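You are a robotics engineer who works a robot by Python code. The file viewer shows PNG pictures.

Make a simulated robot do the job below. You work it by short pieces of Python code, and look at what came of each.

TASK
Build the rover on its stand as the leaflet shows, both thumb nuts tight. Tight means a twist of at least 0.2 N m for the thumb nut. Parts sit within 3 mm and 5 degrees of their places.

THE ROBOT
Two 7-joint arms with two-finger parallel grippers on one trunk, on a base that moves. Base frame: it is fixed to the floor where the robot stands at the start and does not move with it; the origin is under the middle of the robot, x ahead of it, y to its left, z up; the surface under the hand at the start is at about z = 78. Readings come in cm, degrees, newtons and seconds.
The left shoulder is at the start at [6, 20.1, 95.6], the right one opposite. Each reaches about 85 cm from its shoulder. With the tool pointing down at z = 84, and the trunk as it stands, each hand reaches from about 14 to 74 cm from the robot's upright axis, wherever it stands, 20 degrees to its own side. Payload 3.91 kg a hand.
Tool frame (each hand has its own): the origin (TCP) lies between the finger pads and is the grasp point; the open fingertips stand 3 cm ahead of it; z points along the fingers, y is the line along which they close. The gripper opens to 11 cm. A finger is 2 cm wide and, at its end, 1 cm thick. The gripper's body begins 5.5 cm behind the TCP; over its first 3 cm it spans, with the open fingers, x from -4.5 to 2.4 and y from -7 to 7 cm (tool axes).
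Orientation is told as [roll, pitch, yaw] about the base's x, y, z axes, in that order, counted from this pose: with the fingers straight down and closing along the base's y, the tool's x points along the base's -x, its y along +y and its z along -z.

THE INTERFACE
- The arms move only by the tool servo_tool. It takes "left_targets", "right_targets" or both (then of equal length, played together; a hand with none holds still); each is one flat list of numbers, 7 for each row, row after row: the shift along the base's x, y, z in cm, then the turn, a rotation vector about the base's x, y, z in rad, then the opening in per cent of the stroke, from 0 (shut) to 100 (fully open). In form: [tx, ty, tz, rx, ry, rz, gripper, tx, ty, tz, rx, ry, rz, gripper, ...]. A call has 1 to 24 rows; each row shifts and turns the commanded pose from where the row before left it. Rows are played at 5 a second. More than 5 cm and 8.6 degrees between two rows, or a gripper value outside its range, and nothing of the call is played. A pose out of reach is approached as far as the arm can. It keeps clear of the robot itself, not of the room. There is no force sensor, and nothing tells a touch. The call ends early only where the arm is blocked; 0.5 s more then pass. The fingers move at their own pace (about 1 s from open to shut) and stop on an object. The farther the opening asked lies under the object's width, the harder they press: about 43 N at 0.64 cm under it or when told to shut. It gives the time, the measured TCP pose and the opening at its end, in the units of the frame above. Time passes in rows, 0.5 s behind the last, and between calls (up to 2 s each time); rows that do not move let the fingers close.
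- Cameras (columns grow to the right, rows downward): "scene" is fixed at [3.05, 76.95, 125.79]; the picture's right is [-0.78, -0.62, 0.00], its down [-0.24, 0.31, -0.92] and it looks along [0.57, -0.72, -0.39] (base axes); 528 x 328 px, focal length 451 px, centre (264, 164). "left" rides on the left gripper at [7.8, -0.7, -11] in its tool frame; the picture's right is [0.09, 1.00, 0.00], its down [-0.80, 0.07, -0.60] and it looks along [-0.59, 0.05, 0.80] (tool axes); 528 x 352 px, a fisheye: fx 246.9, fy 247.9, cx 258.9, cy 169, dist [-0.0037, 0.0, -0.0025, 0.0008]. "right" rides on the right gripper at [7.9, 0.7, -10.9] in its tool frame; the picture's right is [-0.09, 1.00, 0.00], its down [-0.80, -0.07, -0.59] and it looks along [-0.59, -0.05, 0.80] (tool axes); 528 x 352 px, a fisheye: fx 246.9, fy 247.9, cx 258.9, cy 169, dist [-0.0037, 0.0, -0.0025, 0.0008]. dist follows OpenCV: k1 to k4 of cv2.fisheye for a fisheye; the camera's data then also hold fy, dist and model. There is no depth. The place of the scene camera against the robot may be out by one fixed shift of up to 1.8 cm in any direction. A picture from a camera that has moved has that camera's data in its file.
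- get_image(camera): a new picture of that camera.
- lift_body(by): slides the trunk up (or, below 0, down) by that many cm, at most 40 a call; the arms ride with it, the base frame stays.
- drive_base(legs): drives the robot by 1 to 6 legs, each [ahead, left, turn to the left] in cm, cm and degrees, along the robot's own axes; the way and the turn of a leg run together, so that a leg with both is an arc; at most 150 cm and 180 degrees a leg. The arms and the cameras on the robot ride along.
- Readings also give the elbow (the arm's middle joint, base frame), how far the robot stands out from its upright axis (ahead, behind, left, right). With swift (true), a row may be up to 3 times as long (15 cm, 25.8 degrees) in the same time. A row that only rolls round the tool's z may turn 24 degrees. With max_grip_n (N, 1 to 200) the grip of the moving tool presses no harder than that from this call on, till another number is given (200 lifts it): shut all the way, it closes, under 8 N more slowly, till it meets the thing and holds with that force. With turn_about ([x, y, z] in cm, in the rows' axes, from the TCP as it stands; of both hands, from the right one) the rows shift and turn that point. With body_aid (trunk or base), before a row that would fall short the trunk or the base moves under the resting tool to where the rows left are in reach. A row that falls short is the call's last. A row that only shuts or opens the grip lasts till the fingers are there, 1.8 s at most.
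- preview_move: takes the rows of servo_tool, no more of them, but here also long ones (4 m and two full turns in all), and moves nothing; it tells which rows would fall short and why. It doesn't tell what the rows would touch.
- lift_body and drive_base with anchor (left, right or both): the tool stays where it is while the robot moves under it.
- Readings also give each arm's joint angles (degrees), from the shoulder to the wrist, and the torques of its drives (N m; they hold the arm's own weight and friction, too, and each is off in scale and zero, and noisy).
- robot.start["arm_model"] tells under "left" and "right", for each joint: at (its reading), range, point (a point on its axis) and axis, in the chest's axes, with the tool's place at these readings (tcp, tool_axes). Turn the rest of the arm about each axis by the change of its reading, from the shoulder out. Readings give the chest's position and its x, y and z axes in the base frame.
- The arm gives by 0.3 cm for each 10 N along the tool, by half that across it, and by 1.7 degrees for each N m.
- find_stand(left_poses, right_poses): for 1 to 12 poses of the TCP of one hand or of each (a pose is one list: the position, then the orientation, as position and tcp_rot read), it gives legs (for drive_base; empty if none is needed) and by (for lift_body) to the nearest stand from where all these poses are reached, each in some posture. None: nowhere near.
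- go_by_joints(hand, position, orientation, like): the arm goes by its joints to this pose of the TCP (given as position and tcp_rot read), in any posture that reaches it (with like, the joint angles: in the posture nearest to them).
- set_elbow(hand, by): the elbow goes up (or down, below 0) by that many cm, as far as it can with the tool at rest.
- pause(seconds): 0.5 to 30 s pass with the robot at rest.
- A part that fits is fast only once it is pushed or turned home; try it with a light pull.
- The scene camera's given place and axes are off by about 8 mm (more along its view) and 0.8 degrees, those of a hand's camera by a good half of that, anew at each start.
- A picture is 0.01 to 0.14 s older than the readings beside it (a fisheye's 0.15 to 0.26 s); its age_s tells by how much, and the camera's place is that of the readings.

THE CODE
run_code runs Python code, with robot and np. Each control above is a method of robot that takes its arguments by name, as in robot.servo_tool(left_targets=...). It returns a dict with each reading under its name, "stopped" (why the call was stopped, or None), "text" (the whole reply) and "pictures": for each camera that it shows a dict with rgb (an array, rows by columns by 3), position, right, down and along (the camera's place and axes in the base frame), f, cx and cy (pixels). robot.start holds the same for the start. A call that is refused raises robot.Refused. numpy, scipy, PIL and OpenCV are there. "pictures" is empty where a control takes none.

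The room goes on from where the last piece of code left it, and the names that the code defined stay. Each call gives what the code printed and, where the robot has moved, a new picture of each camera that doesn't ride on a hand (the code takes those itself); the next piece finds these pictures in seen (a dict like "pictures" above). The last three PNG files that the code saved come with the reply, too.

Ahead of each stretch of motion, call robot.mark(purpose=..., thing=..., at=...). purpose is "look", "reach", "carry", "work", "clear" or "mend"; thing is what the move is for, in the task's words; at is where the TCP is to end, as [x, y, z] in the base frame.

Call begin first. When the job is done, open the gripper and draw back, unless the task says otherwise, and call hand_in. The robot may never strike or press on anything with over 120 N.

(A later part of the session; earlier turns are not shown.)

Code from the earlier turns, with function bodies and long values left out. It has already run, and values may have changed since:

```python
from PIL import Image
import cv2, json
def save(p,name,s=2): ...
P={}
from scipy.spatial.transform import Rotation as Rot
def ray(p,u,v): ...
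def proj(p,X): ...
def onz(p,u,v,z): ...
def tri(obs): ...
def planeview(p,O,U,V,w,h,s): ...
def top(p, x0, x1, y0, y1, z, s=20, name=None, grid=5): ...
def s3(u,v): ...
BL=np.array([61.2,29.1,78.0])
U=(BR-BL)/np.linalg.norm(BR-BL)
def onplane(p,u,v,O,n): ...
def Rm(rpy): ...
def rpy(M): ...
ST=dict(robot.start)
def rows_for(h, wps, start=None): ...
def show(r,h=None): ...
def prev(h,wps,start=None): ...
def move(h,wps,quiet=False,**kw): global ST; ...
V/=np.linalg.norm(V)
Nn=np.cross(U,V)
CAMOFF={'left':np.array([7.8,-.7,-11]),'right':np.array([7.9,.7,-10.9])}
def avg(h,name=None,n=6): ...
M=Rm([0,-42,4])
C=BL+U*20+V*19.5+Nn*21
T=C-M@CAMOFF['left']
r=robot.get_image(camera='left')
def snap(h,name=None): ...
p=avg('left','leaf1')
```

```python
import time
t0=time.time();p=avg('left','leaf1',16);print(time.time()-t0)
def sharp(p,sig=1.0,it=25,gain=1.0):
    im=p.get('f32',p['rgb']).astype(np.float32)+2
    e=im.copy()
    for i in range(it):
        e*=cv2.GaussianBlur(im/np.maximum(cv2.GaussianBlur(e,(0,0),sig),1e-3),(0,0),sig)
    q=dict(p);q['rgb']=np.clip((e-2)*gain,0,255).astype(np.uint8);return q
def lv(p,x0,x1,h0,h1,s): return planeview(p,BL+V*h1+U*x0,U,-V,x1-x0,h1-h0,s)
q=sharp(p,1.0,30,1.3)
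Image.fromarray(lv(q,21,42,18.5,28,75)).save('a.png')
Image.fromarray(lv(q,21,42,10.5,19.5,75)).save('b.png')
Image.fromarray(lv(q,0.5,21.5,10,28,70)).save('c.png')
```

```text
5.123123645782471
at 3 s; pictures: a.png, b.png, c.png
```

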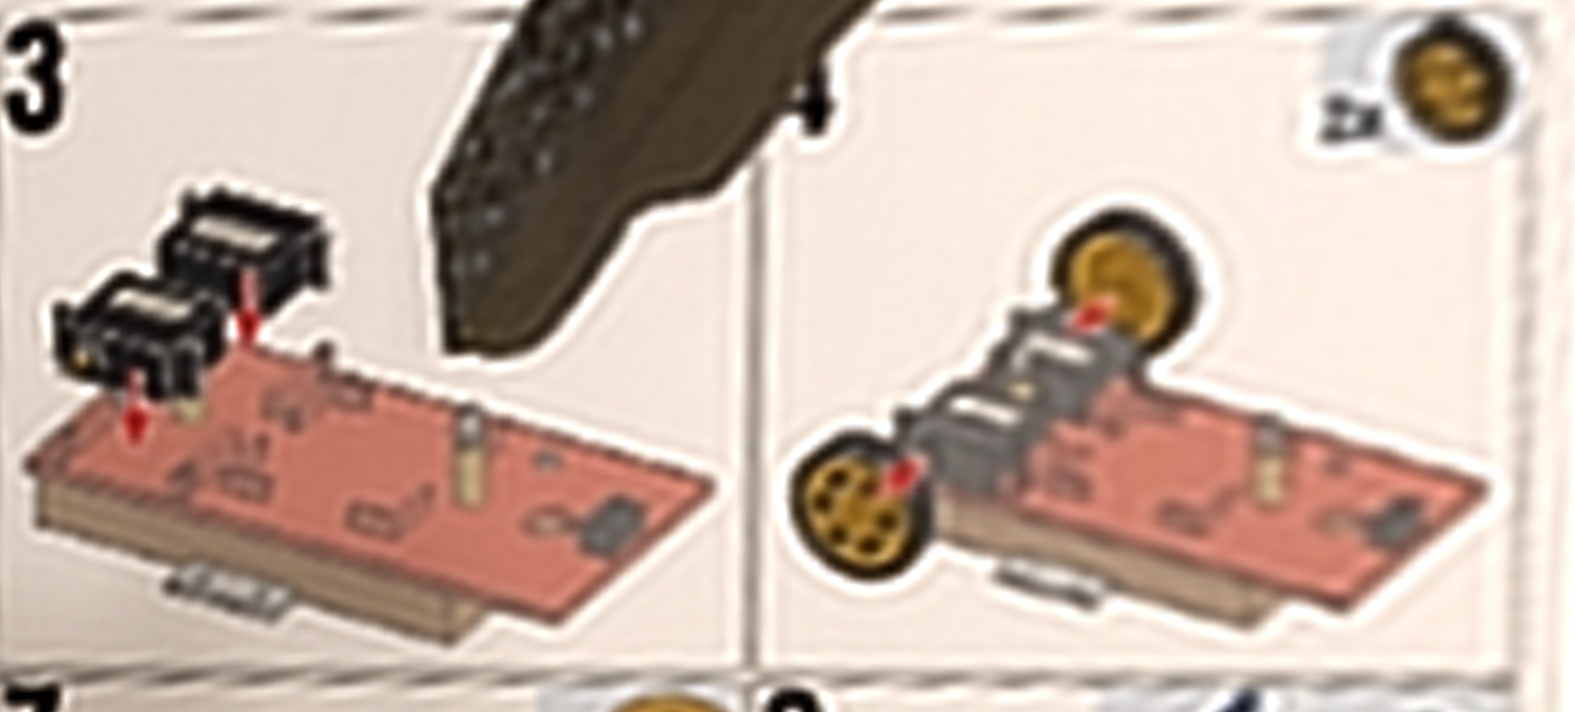

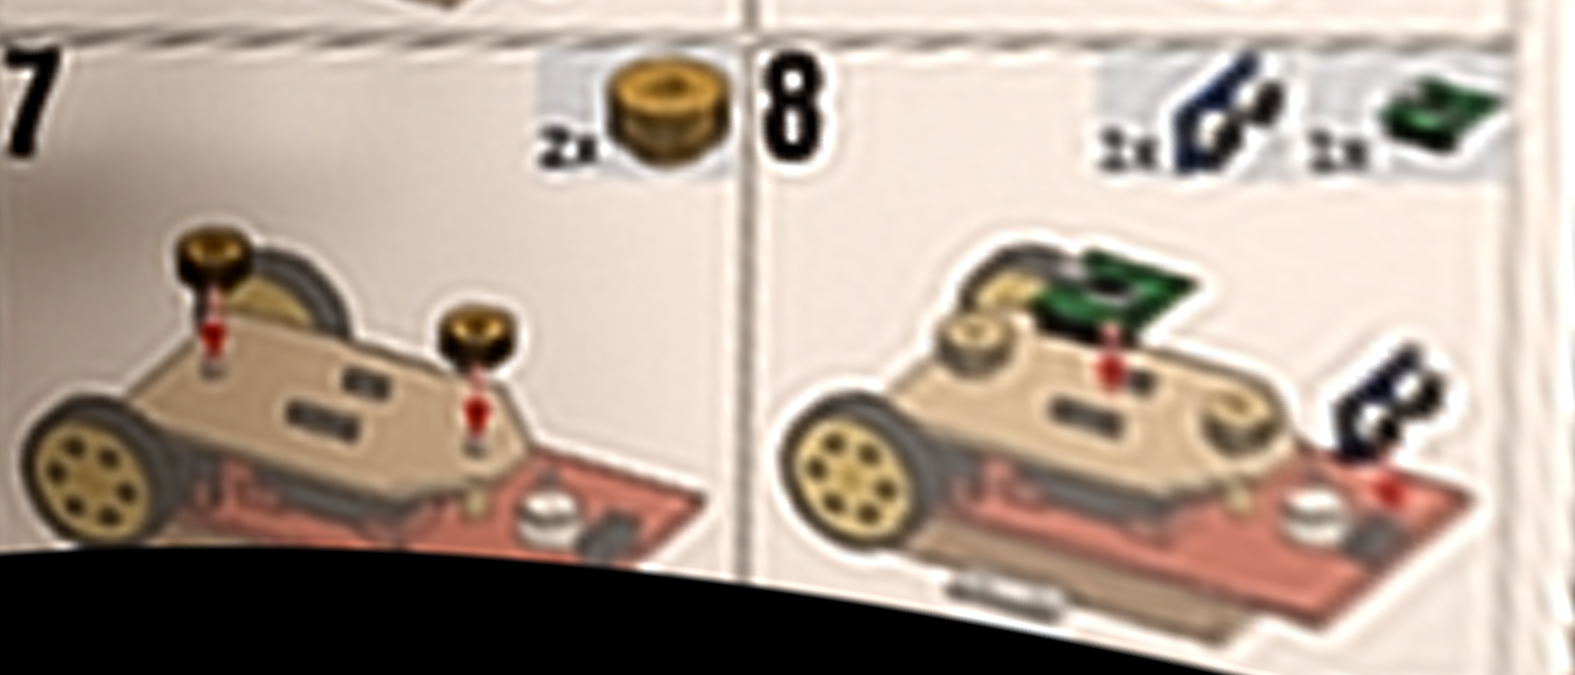

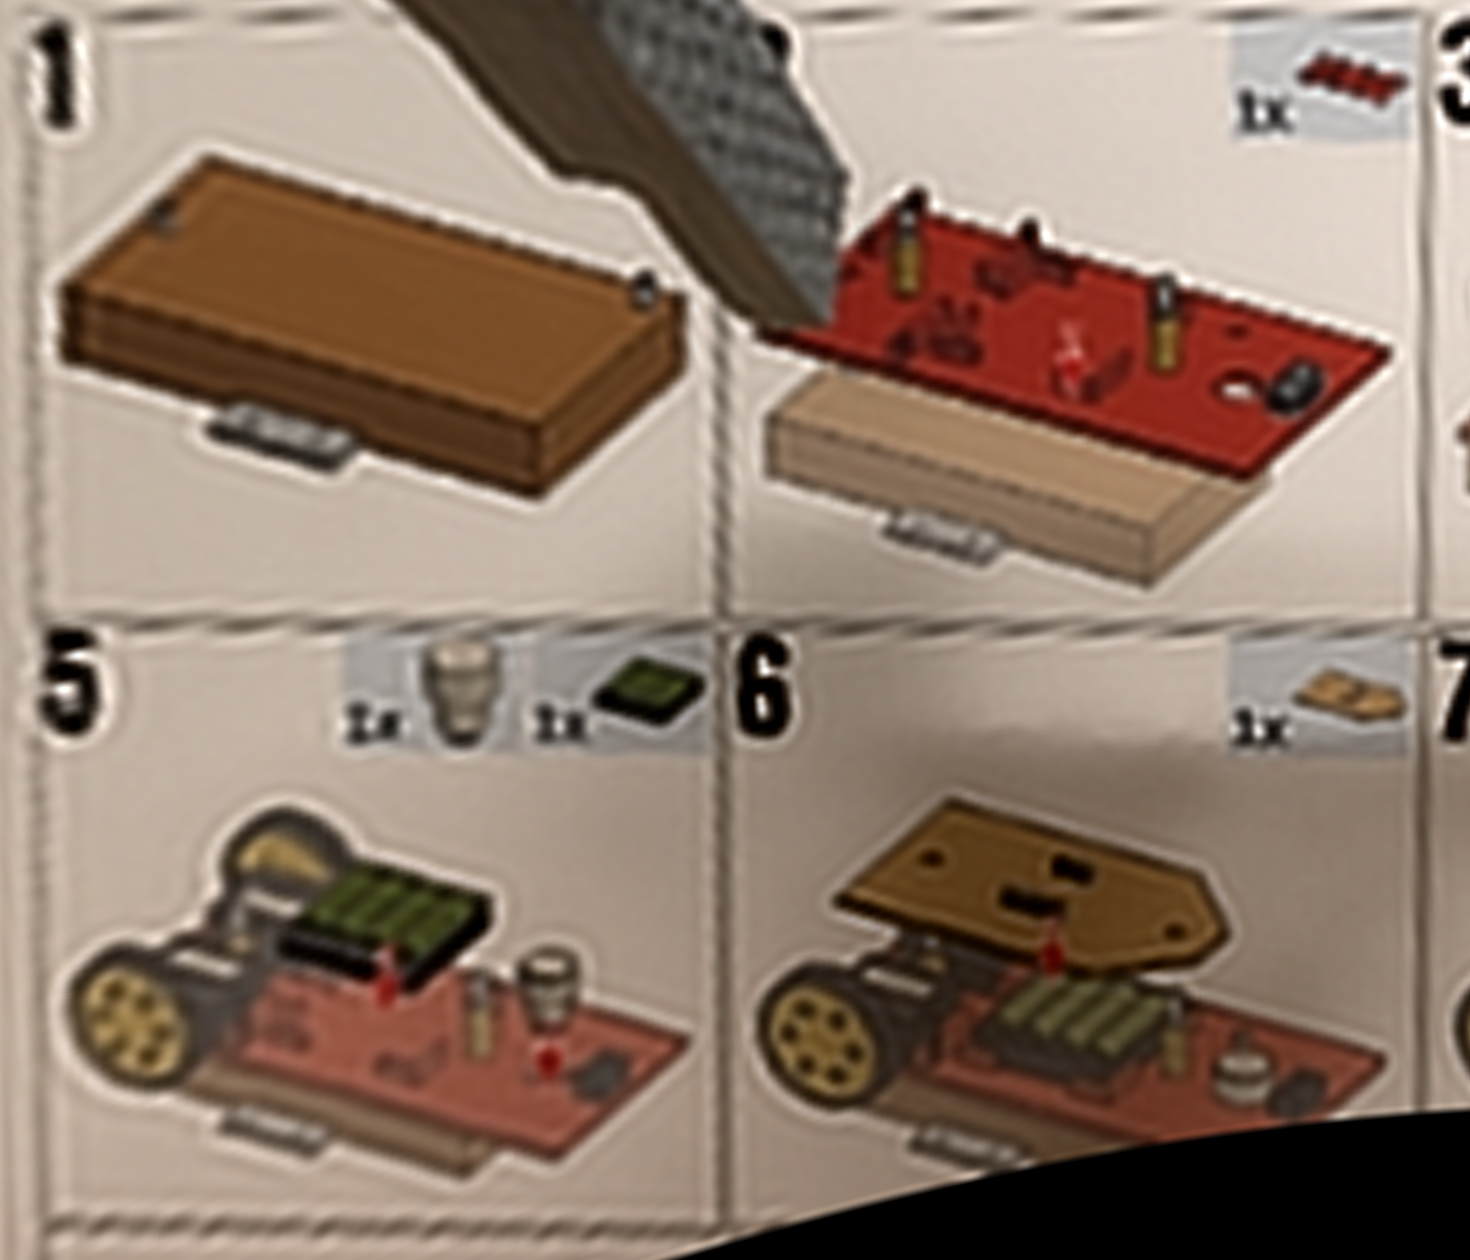

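```python
M=Rm([0,-36,4]); C=BL+U*23+V*8+Nn*20; T=C-M@CAMOFF['left']; print(T,(T-BL)@Nn)
robot.mark(purpose='look',thing='rover leaflet',at=T.tolist())
move('left',[(T,[0,-36,4],100)])
p=avg('left','leaf2',12)
q=sharp(p,0.9,20,1.2)
save(q,'a.png',3)
Image.fromarray(lv(q,21,42,0,12,75)).save('b.png')
Image.fromarray(lv(q,1,22,0,12,75)).save('c.png')
```

```text
[62.6575235   6.77358803 90.85310334] 6.825605848523432
left t 4.7 pos [62.65, 6.71, 90.82] rot [0.1, -36.2, 3.9] gap 11.0 q [-29.1, 42.8, -11.7, 84.5, -46.1, 33.3, 54.7] tq [-5.38, -12.57, 1.46, -5.74, -0.34, -0.58, 0.19]
at 5 s; pictures: scene, a.png, b.png, c.png
```

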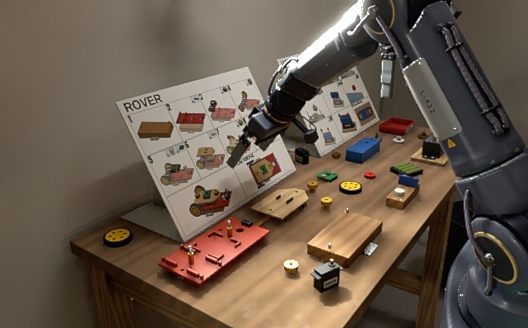

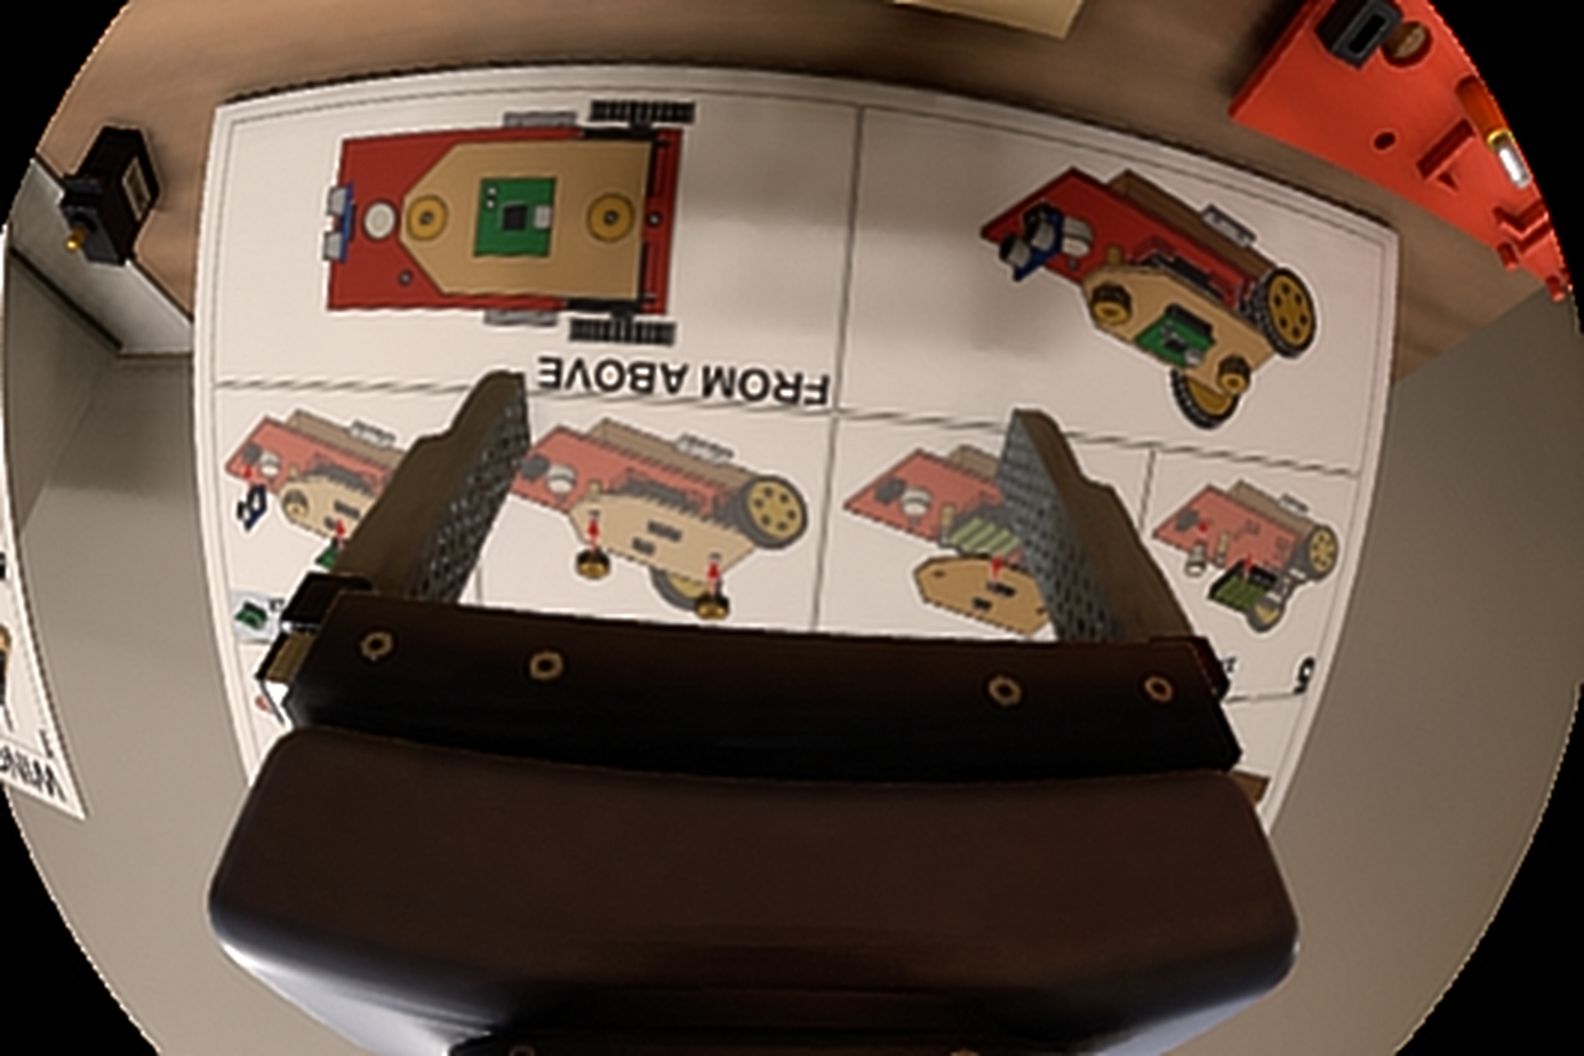

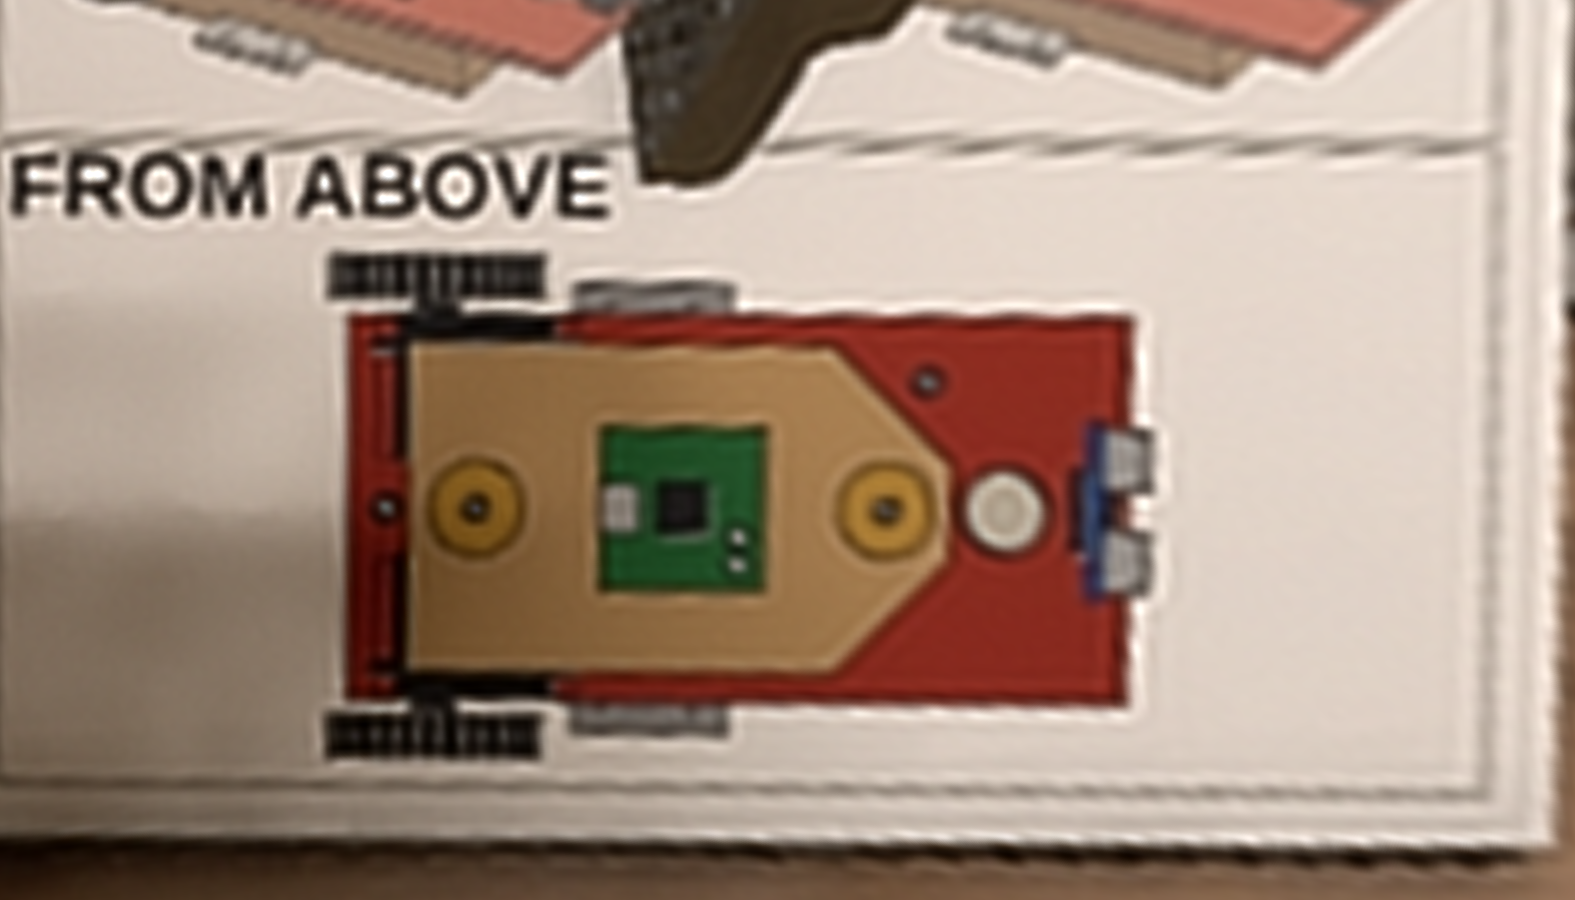

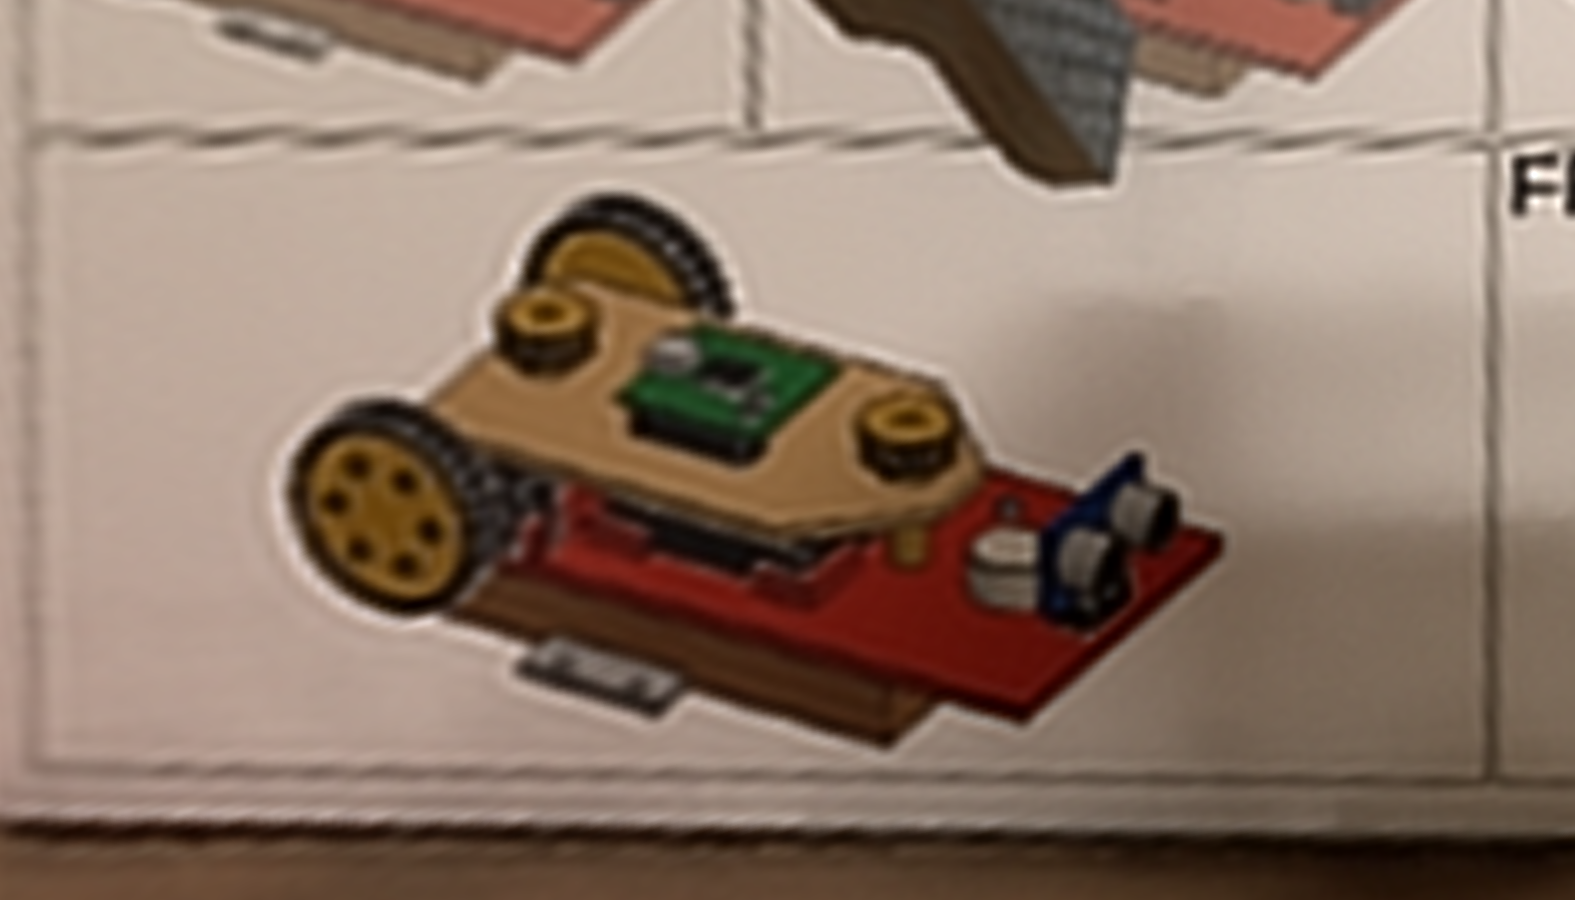

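```python
avg('scene','scene1',8)
robot.mark(purpose='look',thing='stand',at=[45,9,92])
move('left',[([55,7.5,93],[0,-15,35],100),([45,9,92],[0,0,92],100,4,8)])
p=avg('left','A',8)
print(p['M'].T@(p['position']-p['tcp']))
q=sharp(p,0.9,15,1.0)
save(q,'a.png',3)
top(q,28,62,-3,25,80,40,'b.png')
```

```text
left t 7.7 pos [45.1, 8.99, 92.12] rot [0.2, 0.2, 92.1] gap 11.0 q [-35.9, 29.7, -18.0, 95.2, -11.0, 63.6, 117.1] tq [-4.06, -9.11, 1.42, -4.91, -0.09, -0.33, 0.19]
[  7.93911395  -0.65251134 -11.01469921]
at 8 s; pictures: scene, a.png, b.png
```

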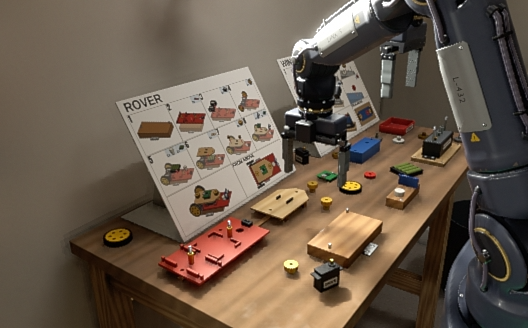

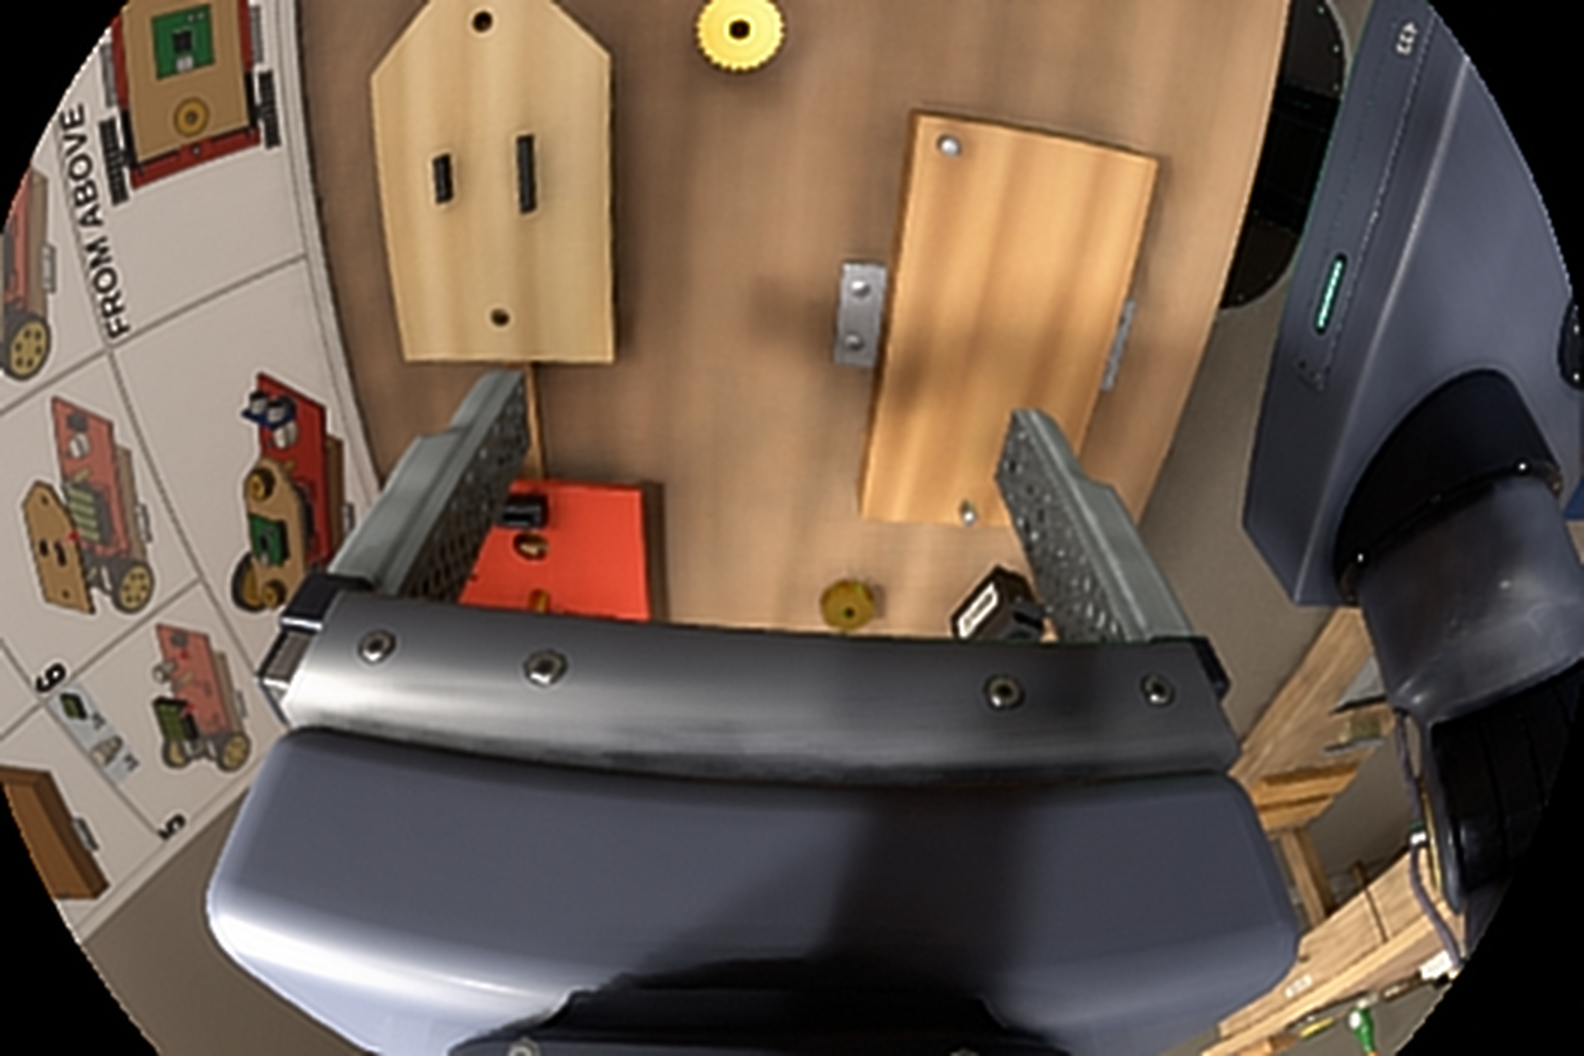

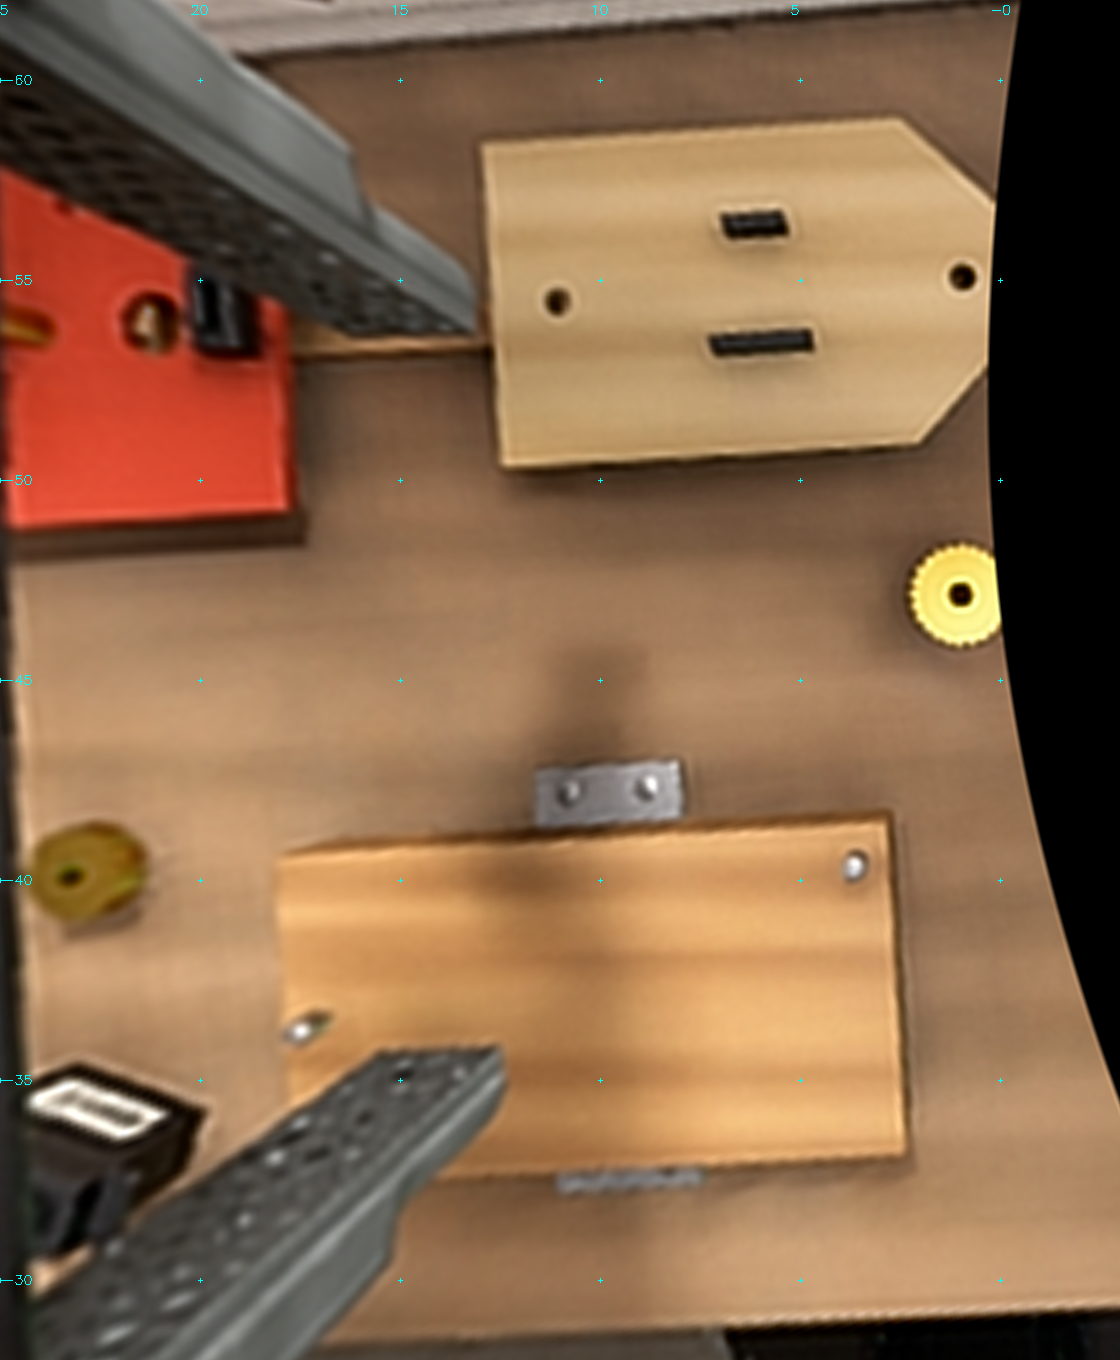

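```python
avg('right','rightA',6)
robot.mark(purpose='reach',thing='chassis plate',at=[54,26,91])
move('left',[([54,26,91],[0,0,92],100)])
p=avg('left','B',8)
for k in ['left0','leaf1','leaf2','A','B']:
    p_=P[k];print(k,p_['position'],p_['M'].T@(p_['position']-p_['tcp']),np.round(p_['M'].T@p_['right'],4),np.round(p_['M'].T@p_['along'],4))
q=sharp(p,0.9,15,1.0)
save(q,'a.png',3)
top(q,45,63,16,42,79,55,'b.png')
```

```text
left t 9.1 pos [53.97, 26.01, 91.13] rot [0.3, 0.3, 91.6] gap 11.0 q [-13.1, 34.8, -21.0, 77.1, -8.6, 68.9, 90.6] tq [-5.76, -12.38, 0.57, -5.25, -0.18, -0.38, 0.29]
left0 [ 38.39  25.06 116.19] [  7.72057142  -0.77655977 -10.99654182] [8.720e-02 9.962e-01 6.000e-04] [-0.5925  0.0515  0.804 ]
leaf1 [ 54.9    8.39 105.56] [  7.80600202  -0.74392212 -10.9204859 ] [0.0892 0.996  0.0024] [-0.5936  0.0512  0.8031]
leaf2 [50.08  4.97 95.16] [  7.65227404  -0.86185544 -10.9803464 ] [ 8.930e-02  9.961e-01 -3.000e-04] [-0.5922  0.0533  0.8041]
A [ 46.08   1.12 103.16] [  7.93911395  -0.65251134 -11.01469921] [ 8.800e-02  9.961e-01 -6.000e-04] [-0.5923  0.0527  0.8039]
B [ 54.97  18.3  102.19] [  7.79271936  -0.72662662 -11.02330435] [9.070e-02 9.959e-01 7.000e-04] [-0.5937  0.0535  0.803 ]
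at 9 s; pictures: scene, a.png, b.png
```

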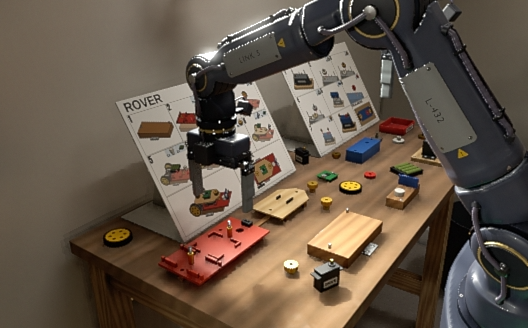

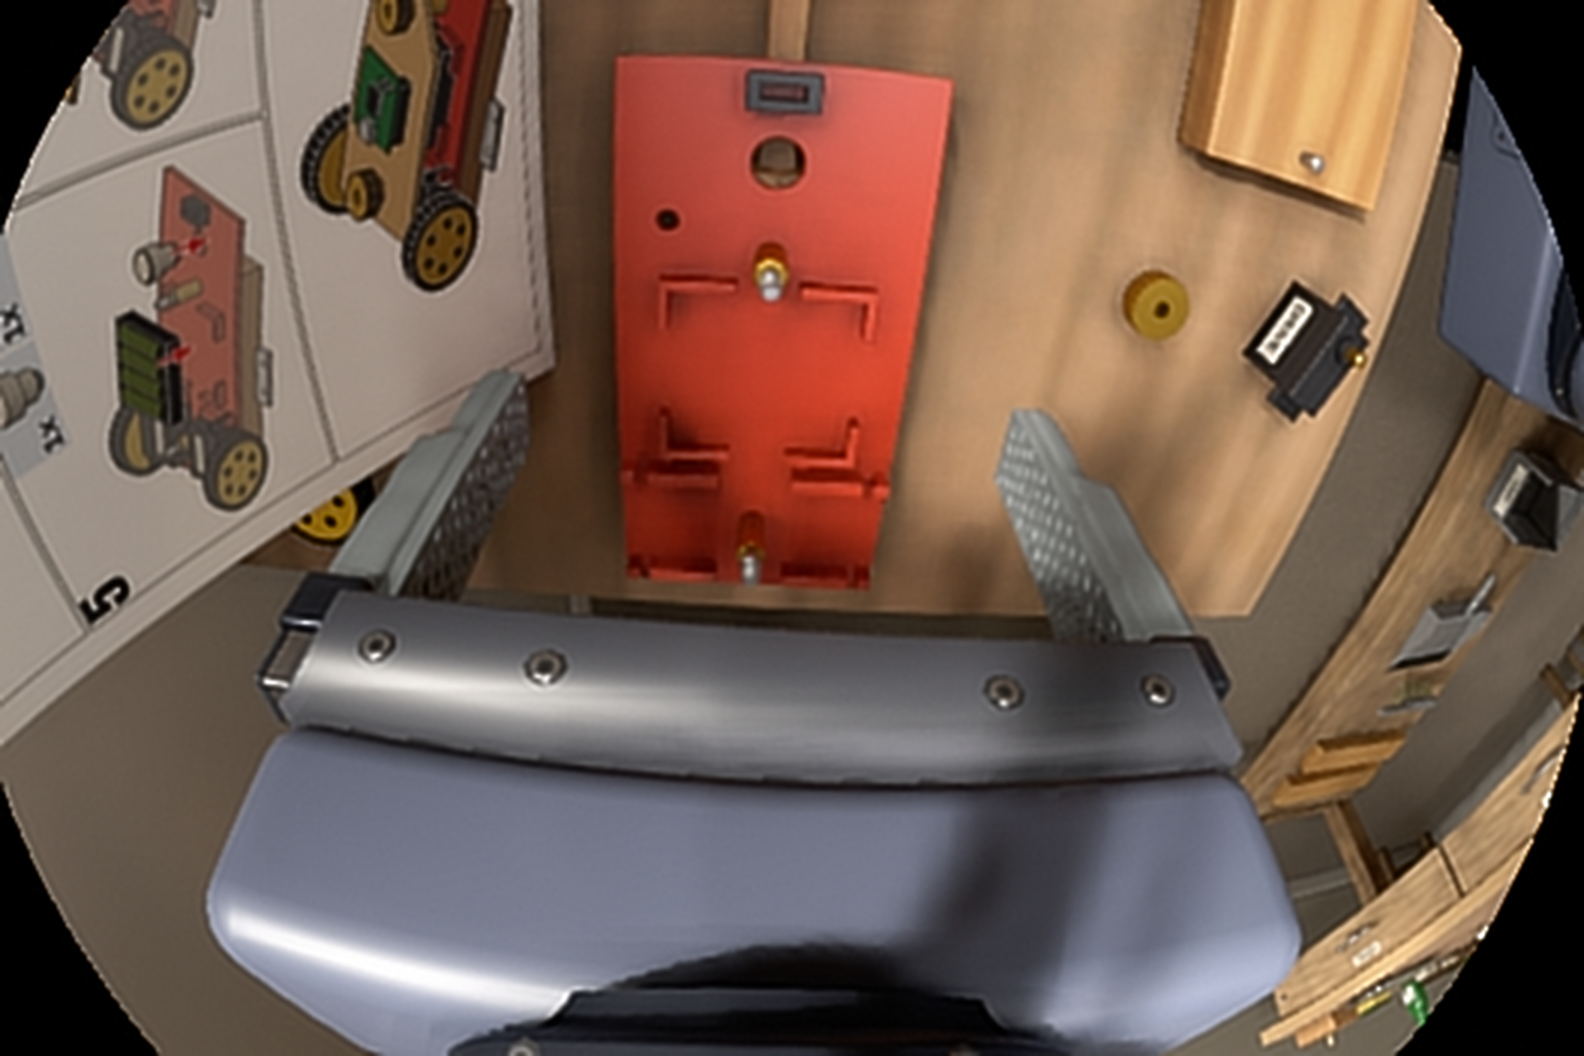

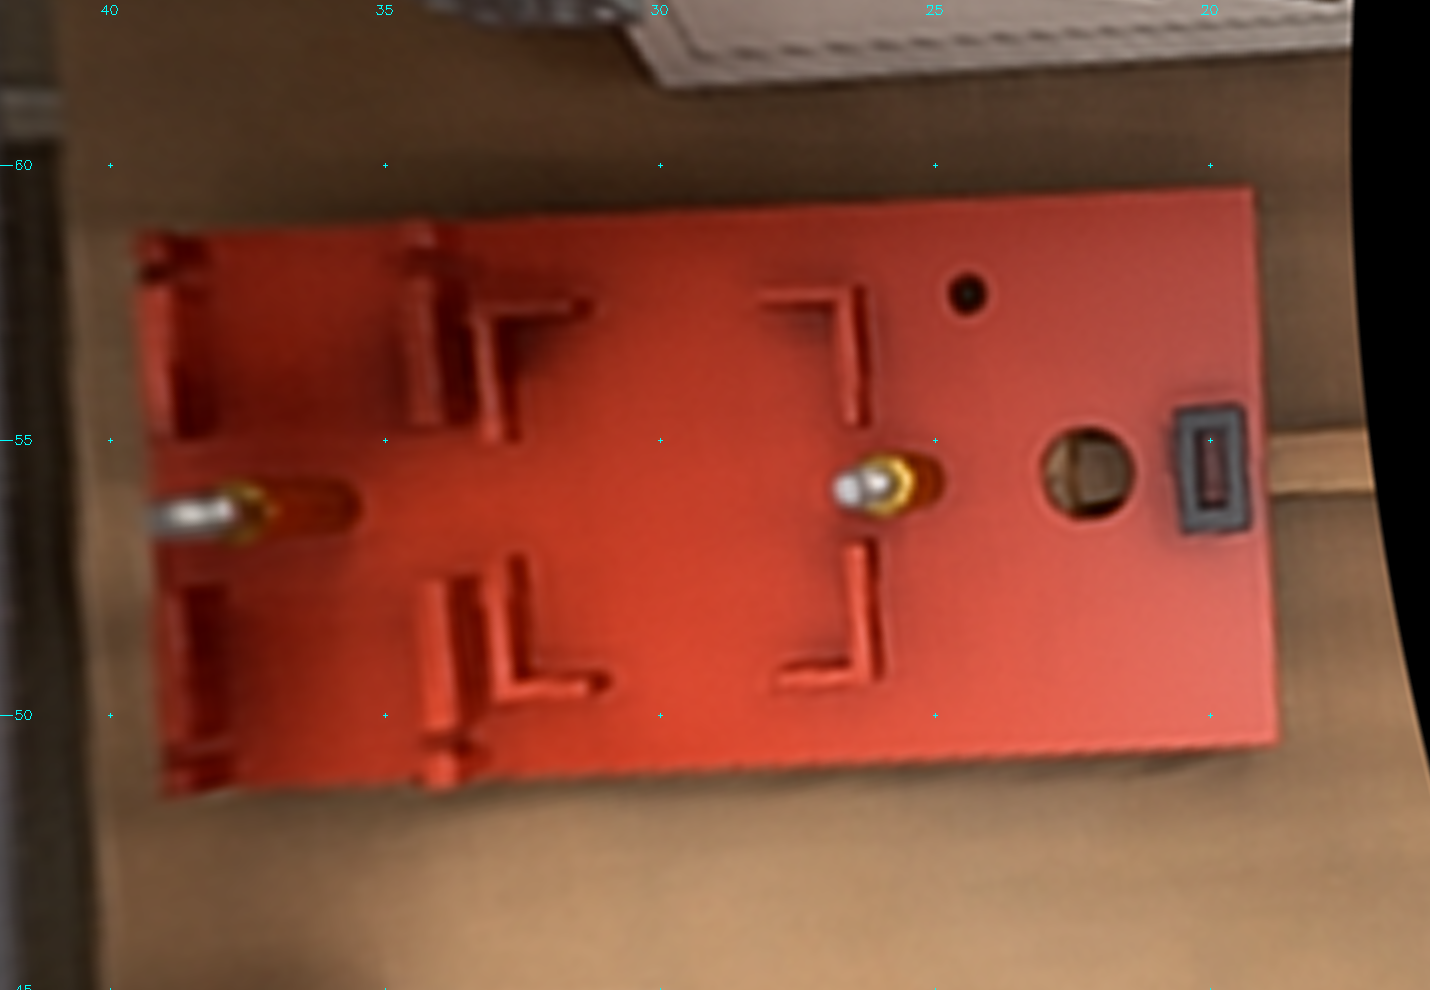

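```python
from scipy.optimize import least_squares
CAL={c:np.zeros(6) for c in ['left','right','scene']}
DP={}  # per-view pose correction
def cam(k,cal=None,dp=None):
    p=P[k] if isinstance(k,str) else k
    c=(CAL[p['cam']] if cal is None else cal)
    if dp is None: dp=DP.get(k,np.zeros(6)) if isinstance(k,str) else np.zeros(6)
    B=np.stack([p['right'],p['down'],p['along']],1); u,_,vt=np.linalg.svd(B);B=u@vt
    B2=Rot.from_rotvec(np.radians(dp[3:])).as_matrix()@B@Rot.from_rotvec(np.radians(c[3:])).as_matrix()
    q=dict(p);q['position']=p['position']+B@c[:3]+dp[:3];q['right'],q['down'],q['along']=B2.T
    return q
OBS={}
def ob(f,**kw):
    for k,uv in kw.items(): OBS.setdefault(f,{})[k]=np.array(s3(*uv))
ob('ch_fn',left0=(618,251),B=(952,80),A=(642,487),right0=(1208,371),scene1=(808,692))
ob('ch_ff',left0=(626,416),B=(616,56))
ob('ch_ph',left0=(716,392),B=(667,220),leaf2=(1385,140),right0=(1249,470))
ob('ch_ch',left0=(680,338),B=(777,162),A=(530,546),leaf2=(1408,44),right0=(1236,435),scene1=(720,690))
ob('dk_hf',left0=(342,343),A=(482,21),right0=(950,463),scene1=(889,575))
ob('dk_hr',left0=(497,338),A=(500,317),scene1=(811,628))
ob('dk_rn',left0=(518,264),A=(612,361),scene1=(845,657))
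ob('dk_rf',A=(405,359),leaf2=(1063,38),scene1=(752,621))
ob('n1',left0=(749,72),A=(848,612),B=(1161,309),right0=(1305,237),scene1=(873,793))
ob('n2',left0=(320,216),A=(739,29),right0=(960,347),scene1=(980,599))
ob('n3',left0=(268,333),right0=(868,460),scene1=(937,550))
ob('st_ff',left0=(338,112),A=(918,113),right0=(1001,250))
ob('st_fn',A=(1157,157),right0=(989,99),scene1=(1147,663))
ob('st_rf',left0=(622,79),A=(865,517),B=(1198,150),right0=(1240,243),scene1=(923,733))
ob('st_rn',B=(1365,210),right0=(1246,108),scene1=(1042,776))
X3={}
FING=[]
def BA(free=('left','right','scene'),verbose=True,sp=0.06,sr=0.08):
    fs=[f for f in OBS if len(OBS[f])>=2]; vs=sorted({k for f in fs for k in OBS[f] if P[k]['cam']!='scene'})
    for f in fs:
        if f not in X3: X3[f]=tri([(cam(k),*uv) for k,uv in OBS[f].items()])[0]
    x0=np.concatenate([CAL[c] for c in free]+[DP.get(k,np.zeros(6)) for k in vs]+[X3[f] for f in fs])
    byv={}
    for i,f in enumerate(fs):
        for k,uv in OBS[f].items(): byv.setdefault(k,[]).append((i,uv))
    byv={k:(np.array([a for a,b in v]),np.array([b for a,b in v])) for k,v in byv.items()}
    nc=6*len(free);nv=6*len(vs)
    def unpack(x):
        cal=dict(CAL);cal.update({c:x[6*i:6*i+6] for i,c in enumerate(free)})
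        return cal,{k:x[nc+6*i:nc+6*i+6] for i,k in enumerate(vs)},x[nc+nv:].reshape(-1,3)
    def res(x):
        cal,dp,X=unpack(x);r=[]
        for k,(idx,uv) in byv.items():
            r.append(((proj(cam(k,cal[P[k]['cam']],dp.get(k,np.zeros(6))),X[idx])-uv)/0.3).ravel())
        for c in free:
            r.append(cal[c]/(np.array([1,1,1,.6,.6,.6]) if c=='scene' else np.array([.3,.3,.3,.35,.35,.35])))
        for k in vs: r.append(dp[k]/np.array([sp]*3+[sr]*3))
        for fn in FING: r.append(fn(cal,X,fs))
        return np.concatenate(r)
    s=least_squares(res,x0,loss='soft_l1',f_scale=2.0,max_nfev=25)
    cal,dp,X=unpack(s.x);CAL.update(cal);DP.update(dp)
    for i,f in enumerate(fs): X3[f]=X[i]
    sd=np.sqrt(np.diag(np.linalg.inv(s.jac.T@s.jac)))
    if verbose:
        for i,c in enumerate(free): print(c,np.round(CAL[c],3),'+-',np.round(sd[6*i:6*i+6],2))
        for k,(idx,uv) in byv.items():
            e=proj(cam(k),X[idx])-uv; print(k,len(idx),'rms %.2f max %.2f'%(np.sqrt((e**2).mean()),np.abs(e).max()),np.round(DP.get(k,np.zeros(6)),2))
    return s
s=BA()
for f in X3: print(f,np.round(X3[f],2))
```

```text
left [ 0.27  -0.365 -0.728 -0.224  0.039  0.083] +- [0.1  0.18 0.12 0.19 0.16 0.19]
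right [-0.408  0.417 -0.115 -0.142  0.498 -0.113] +- [0.21 0.21 0.19 0.24 0.22 0.21]
scene [ 0.391  0.823 -2.861  0.597 -0.657  0.719] +- [0.39 0.46 0.38 0.27 0.23 0.27]
left0 12 rms 0.28 max 0.92 [ 0.02  0.    0.02 -0.   -0.03  0.11]
B 7 rms 0.46 max 1.42 [-0.01 -0.09  0.02 -0.07  0.02  0.02]
A 11 rms 0.36 max 1.39 [ 0.01  0.09 -0.01  0.07 -0.   -0.36]
right0 11 rms 0.44 max 1.53 [ 0.01 -0.01  0.01  0.01 -0.01  0.02]
scene1 12 rms 0.23 max 0.57 [0. 0. 0. 0. 0. 0.]
leaf2 3 rms 0.10 max 0.16 [-0.02  0.   -0.05 -0.03  0.02  0.02]
ch_fn [49.27 17.96 79.32]
ch_ff [59.33 18.43 79.48]
ch_ph [57.4  23.62 79.45]
ch_ch [54.17 21.42 79.51]
dk_hf [55.21  0.29 79.4 ]
dk_hr [54.67 10.87 79.41]
dk_rn [50.43 12.42 79.21]
dk_rf [58.75 12.71 79.5 ]
n1 [39.69 24.13 79.02]
n2 [46.94  0.41 79.86]
n3 [54.23 -5.1  79.86]
st_ff [41.16  2.35 79.85]
st_fn [32.77  1.82 79.94]
st_rf [40.31 18.05 79.71]
st_rn [32.04 17.68 79.74]
at 9 s; pictures: none, as the robot has not moved
```

```python
def gray(k):
    p=P[k]
    if 'g' not in p: p['g']=np.log(p.get('f32',p['rgb']).astype(np.float32)@np.array([.3,.5,.2],np.float32)+25)
    return p['g']
def patch(k,X,Ua,Va,half,s,img=None):
    n=int(round(half*s)); t=np.arange(-n,n+1)/s; a,b=np.meshgrid(t,t)
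    uv=proj(cam(k),X+a[...,None]*Ua+b[...,None]*Va).astype(np.float32)
    g=gray(k) if img is None else img
    ok=uv.min()>1 and uv[...,0].max()<g.shape[1]-2 and uv[...,1].max()<g.shape[0]-2
    return cv2.remap(g,uv[...,0],uv[...,1],cv2.INTER_CUBIC),ok,uv
def match(k0,X0,k,X,Ua,Va,half=1.0,rng=0.5,s=30,blur=0.06):
    t,ok0,_=patch(k0,X0,Ua,Va,half,s); im,ok,_=patch(k,X,Ua,Va,half+rng,s)
    if not(ok and ok0): return None,0
    t=cv2.GaussianBlur(t,(0,0),blur*s);im=cv2.GaussianBlur(im,(0,0),blur*s)
    c=cv2.matchTemplate(im,t,cv2.TM_CCOEFF_NORMED); j,i=np.unravel_index(c.argmax(),c.shape)
    if min(i,j)==0 or max(i,j)==c.shape[0]-1: return None,0
    di=(c[j,i-1]-c[j,i+1])/2/(c[j,i-1]-2*c[j,i]+c[j,i+1]); dj=(c[j-1,i]-c[j+1,i])/2/(c[j-1,i]-2*c[j,i]+c[j+1,i])
    m=(c.shape[0]-1)/2
    return proj(cam(k),X+Ua*(i+di-m)/s+Va*(j+dj-m)/s),c[j,i]
def leafmatch(rng):
    for f in [f for f in OBS if f.startswith('lf')]: OBS.pop(f);X3.pop(f,None)
    cnt=0
    for ref,h0,h1 in [('leaf2',1.5,13),('leaf1',13,29)]:
        im=lv(cam(ref),0,43,h0,h1,15); g=cv2.cvtColor(im,cv2.COLOR_RGB2GRAY)
        for u,v in cv2.goodFeaturesToTrack(g,60,0.05,25,blockSize=11)[:,0]:
            X=BL+U*(u+.5)/15+V*(h1-(v+.5)/15); o={ref:proj(cam(ref),X)}
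            for k in ['left0','leaf1','leaf2','A','B','scene1']:
                if k==ref: continue
                uv,sc=match(ref,X,k,X,U,V,1.2,rng,20,0.1)
                if sc>0.93: o[k]=uv
            if len(o)>=2 and (len(o)>2 or 'scene1' not in o):
                OBS['lf%d'%cnt]=o;cnt+=1
    print(cnt)
def fitleaf():
    global BL,U,V,Nn
    Xs=np.array([X3[f] for f in X3 if f.startswith('lf')]);w=np.ones(len(Xs),bool)
    for _ in range(3):
        c=Xs[w].mean(0);n=np.linalg.svd(Xs[w]-c)[2][2];d=(Xs-c)@n;w=np.abs(d)<2.5*max(np.std(d[w]),.02)
    n*=np.sign(n@Nn);print('plane',n,np.std(d[w]),(BL-c)@n);Nn=n
    U=np.cross([0,0,1],n);U/=np.linalg.norm(U);V=np.cross(n,U);BL=BL-np.array([1,0,0])*((BL-c)@n)/n[0]
t0=time.time()
leafmatch(1.5);BA();fitleaf();print(time.time()-t0)
```

```text
52
left [ 0.258 -0.346 -0.707 -0.289  0.064  0.124] +- [0.06 0.13 0.09 0.1  0.1  0.11]
right [-0.306  0.406 -0.054 -0.159  0.492 -0.003] +- [0.18 0.2  0.17 0.23 0.21 0.17]
scene [ 0.263  1.014 -2.345  0.75  -0.553  0.926] +- [0.25 0.26 0.24 0.12 0.14 0.14]
left0 45 rms 0.51 max 4.38 [ 0.01  0.01  0.03 -0.02 -0.03  0.07]
B 16 rms 0.36 max 1.71 [ 0.   -0.08 -0.02 -0.15  0.03  0.01]
A 35 rms 0.25 max 1.31 [ 0.01  0.06 -0.02  0.21 -0.03 -0.51]
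right0 11 rms 0.43 max 1.54 [ 0.01 -0.01  0.01  0.02 -0.01  0.01]
scene1 47 rms 0.53 max 4.93 [0. 0. 0. 0. 0. 0.]
leaf2 40 rms 0.34 max 2.93 [-0.03  0.04 -0.   -0.04  0.01  0.06]
leaf1 22 rms 0.09 max 0.35 [-0.01 -0.03  0.01  0.01  0.02  0.02]
plane [-0.86327593 -0.05340778  0.50189868] 0.038284454991482905 0.08297005733225386
2.203343629837036
at 9 s; pictures: none, as the robot has not moved
```

```python
for i in range(2):
    p=snap('left');print(p['position'],p['right'],p['along'],p['age_s'])
print(P['B']['position'],P['B']['right'],P['B']['along'])
p2=avg('left','B2',8)
for X in [X3['ch_ph'],X3['ch_ch'],X3['n1'],X3['ch_fn']]:
    uv,sc=match('B',X,'B2',X,np.array([1.,0,0]),np.array([0,1.,0]),0.8,0.6)
    print(uv-proj(cam('B'),X),sc)
r=robot.preview_move(left_targets=[0,0,0,0,0,0,100]);print(r.keys(),r['text'])
```

```text
[ 54.97  18.3  102.19] [-0.993  -0.1184  0.005 ] [-0.0741  0.5876 -0.8058] 0.192
[ 54.97  18.3  102.19] [-0.993  -0.1184  0.005 ] [-0.0741  0.5876 -0.8058] 0.192
[ 54.97  18.3  102.19] [-0.993  -0.1184  0.005 ] [-0.0741  0.5876 -0.8058]
[0.00344969 0.00152143] 0.99757737
[-0.04523572  0.04289804] 0.9870855
[ 0.00169921 -0.0008245 ] 0.99707764
[ 0.00035186 -0.00461452] 0.99971986
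dict_keys(['stopped', 'text', 'every row is in reach', 'pictures']) every row is in reach
at 9 s; pictures: scene
```

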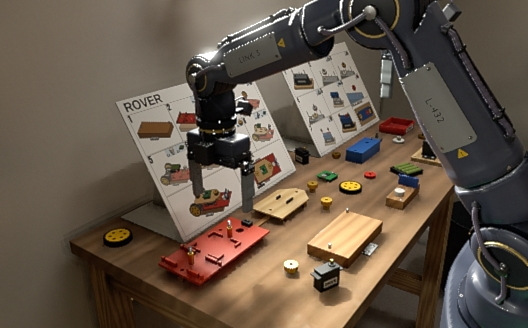

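```python
ST=robot.pause(seconds=0.5);show(ST,'left')
p=avg('left','B2',8);print(p['position'],p['right'],p['along'],p['age_s'])
for X in [X3['ch_ph'],X3['ch_ch'],X3['n1'],X3['ch_fn']]:
    uv,sc=match('B',X,'B2',X,np.array([1.,0,0]),np.array([0,1.,0]),0.8,0.6)
    print(uv-proj(cam('B'),X),sc)
```

```text
left t 9.6 pos [53.98, 25.96, 91.1] rot [0.0, -0.1, 91.8] gap 11.0 q [-13.4, 34.8, -21.1, 77.3, -8.8, 68.5, 90.9] tq [-5.34, -12.21, 0.96, -4.96, -0.16, -0.32, 0.28]
[ 54.96  18.06 102.13] [-0.9928 -0.1199  0.0013] [-0.0725  0.5916 -0.8029] 0.2
[ 1.36767033 -1.99729885] 0.9944374
[ 1.42251825 -1.89410238] 0.969412
[ 1.55094225 -1.16006822] 0.99526244
[ 1.44646388 -1.61668406] 0.9926156
at 10 s; pictures: scene
```

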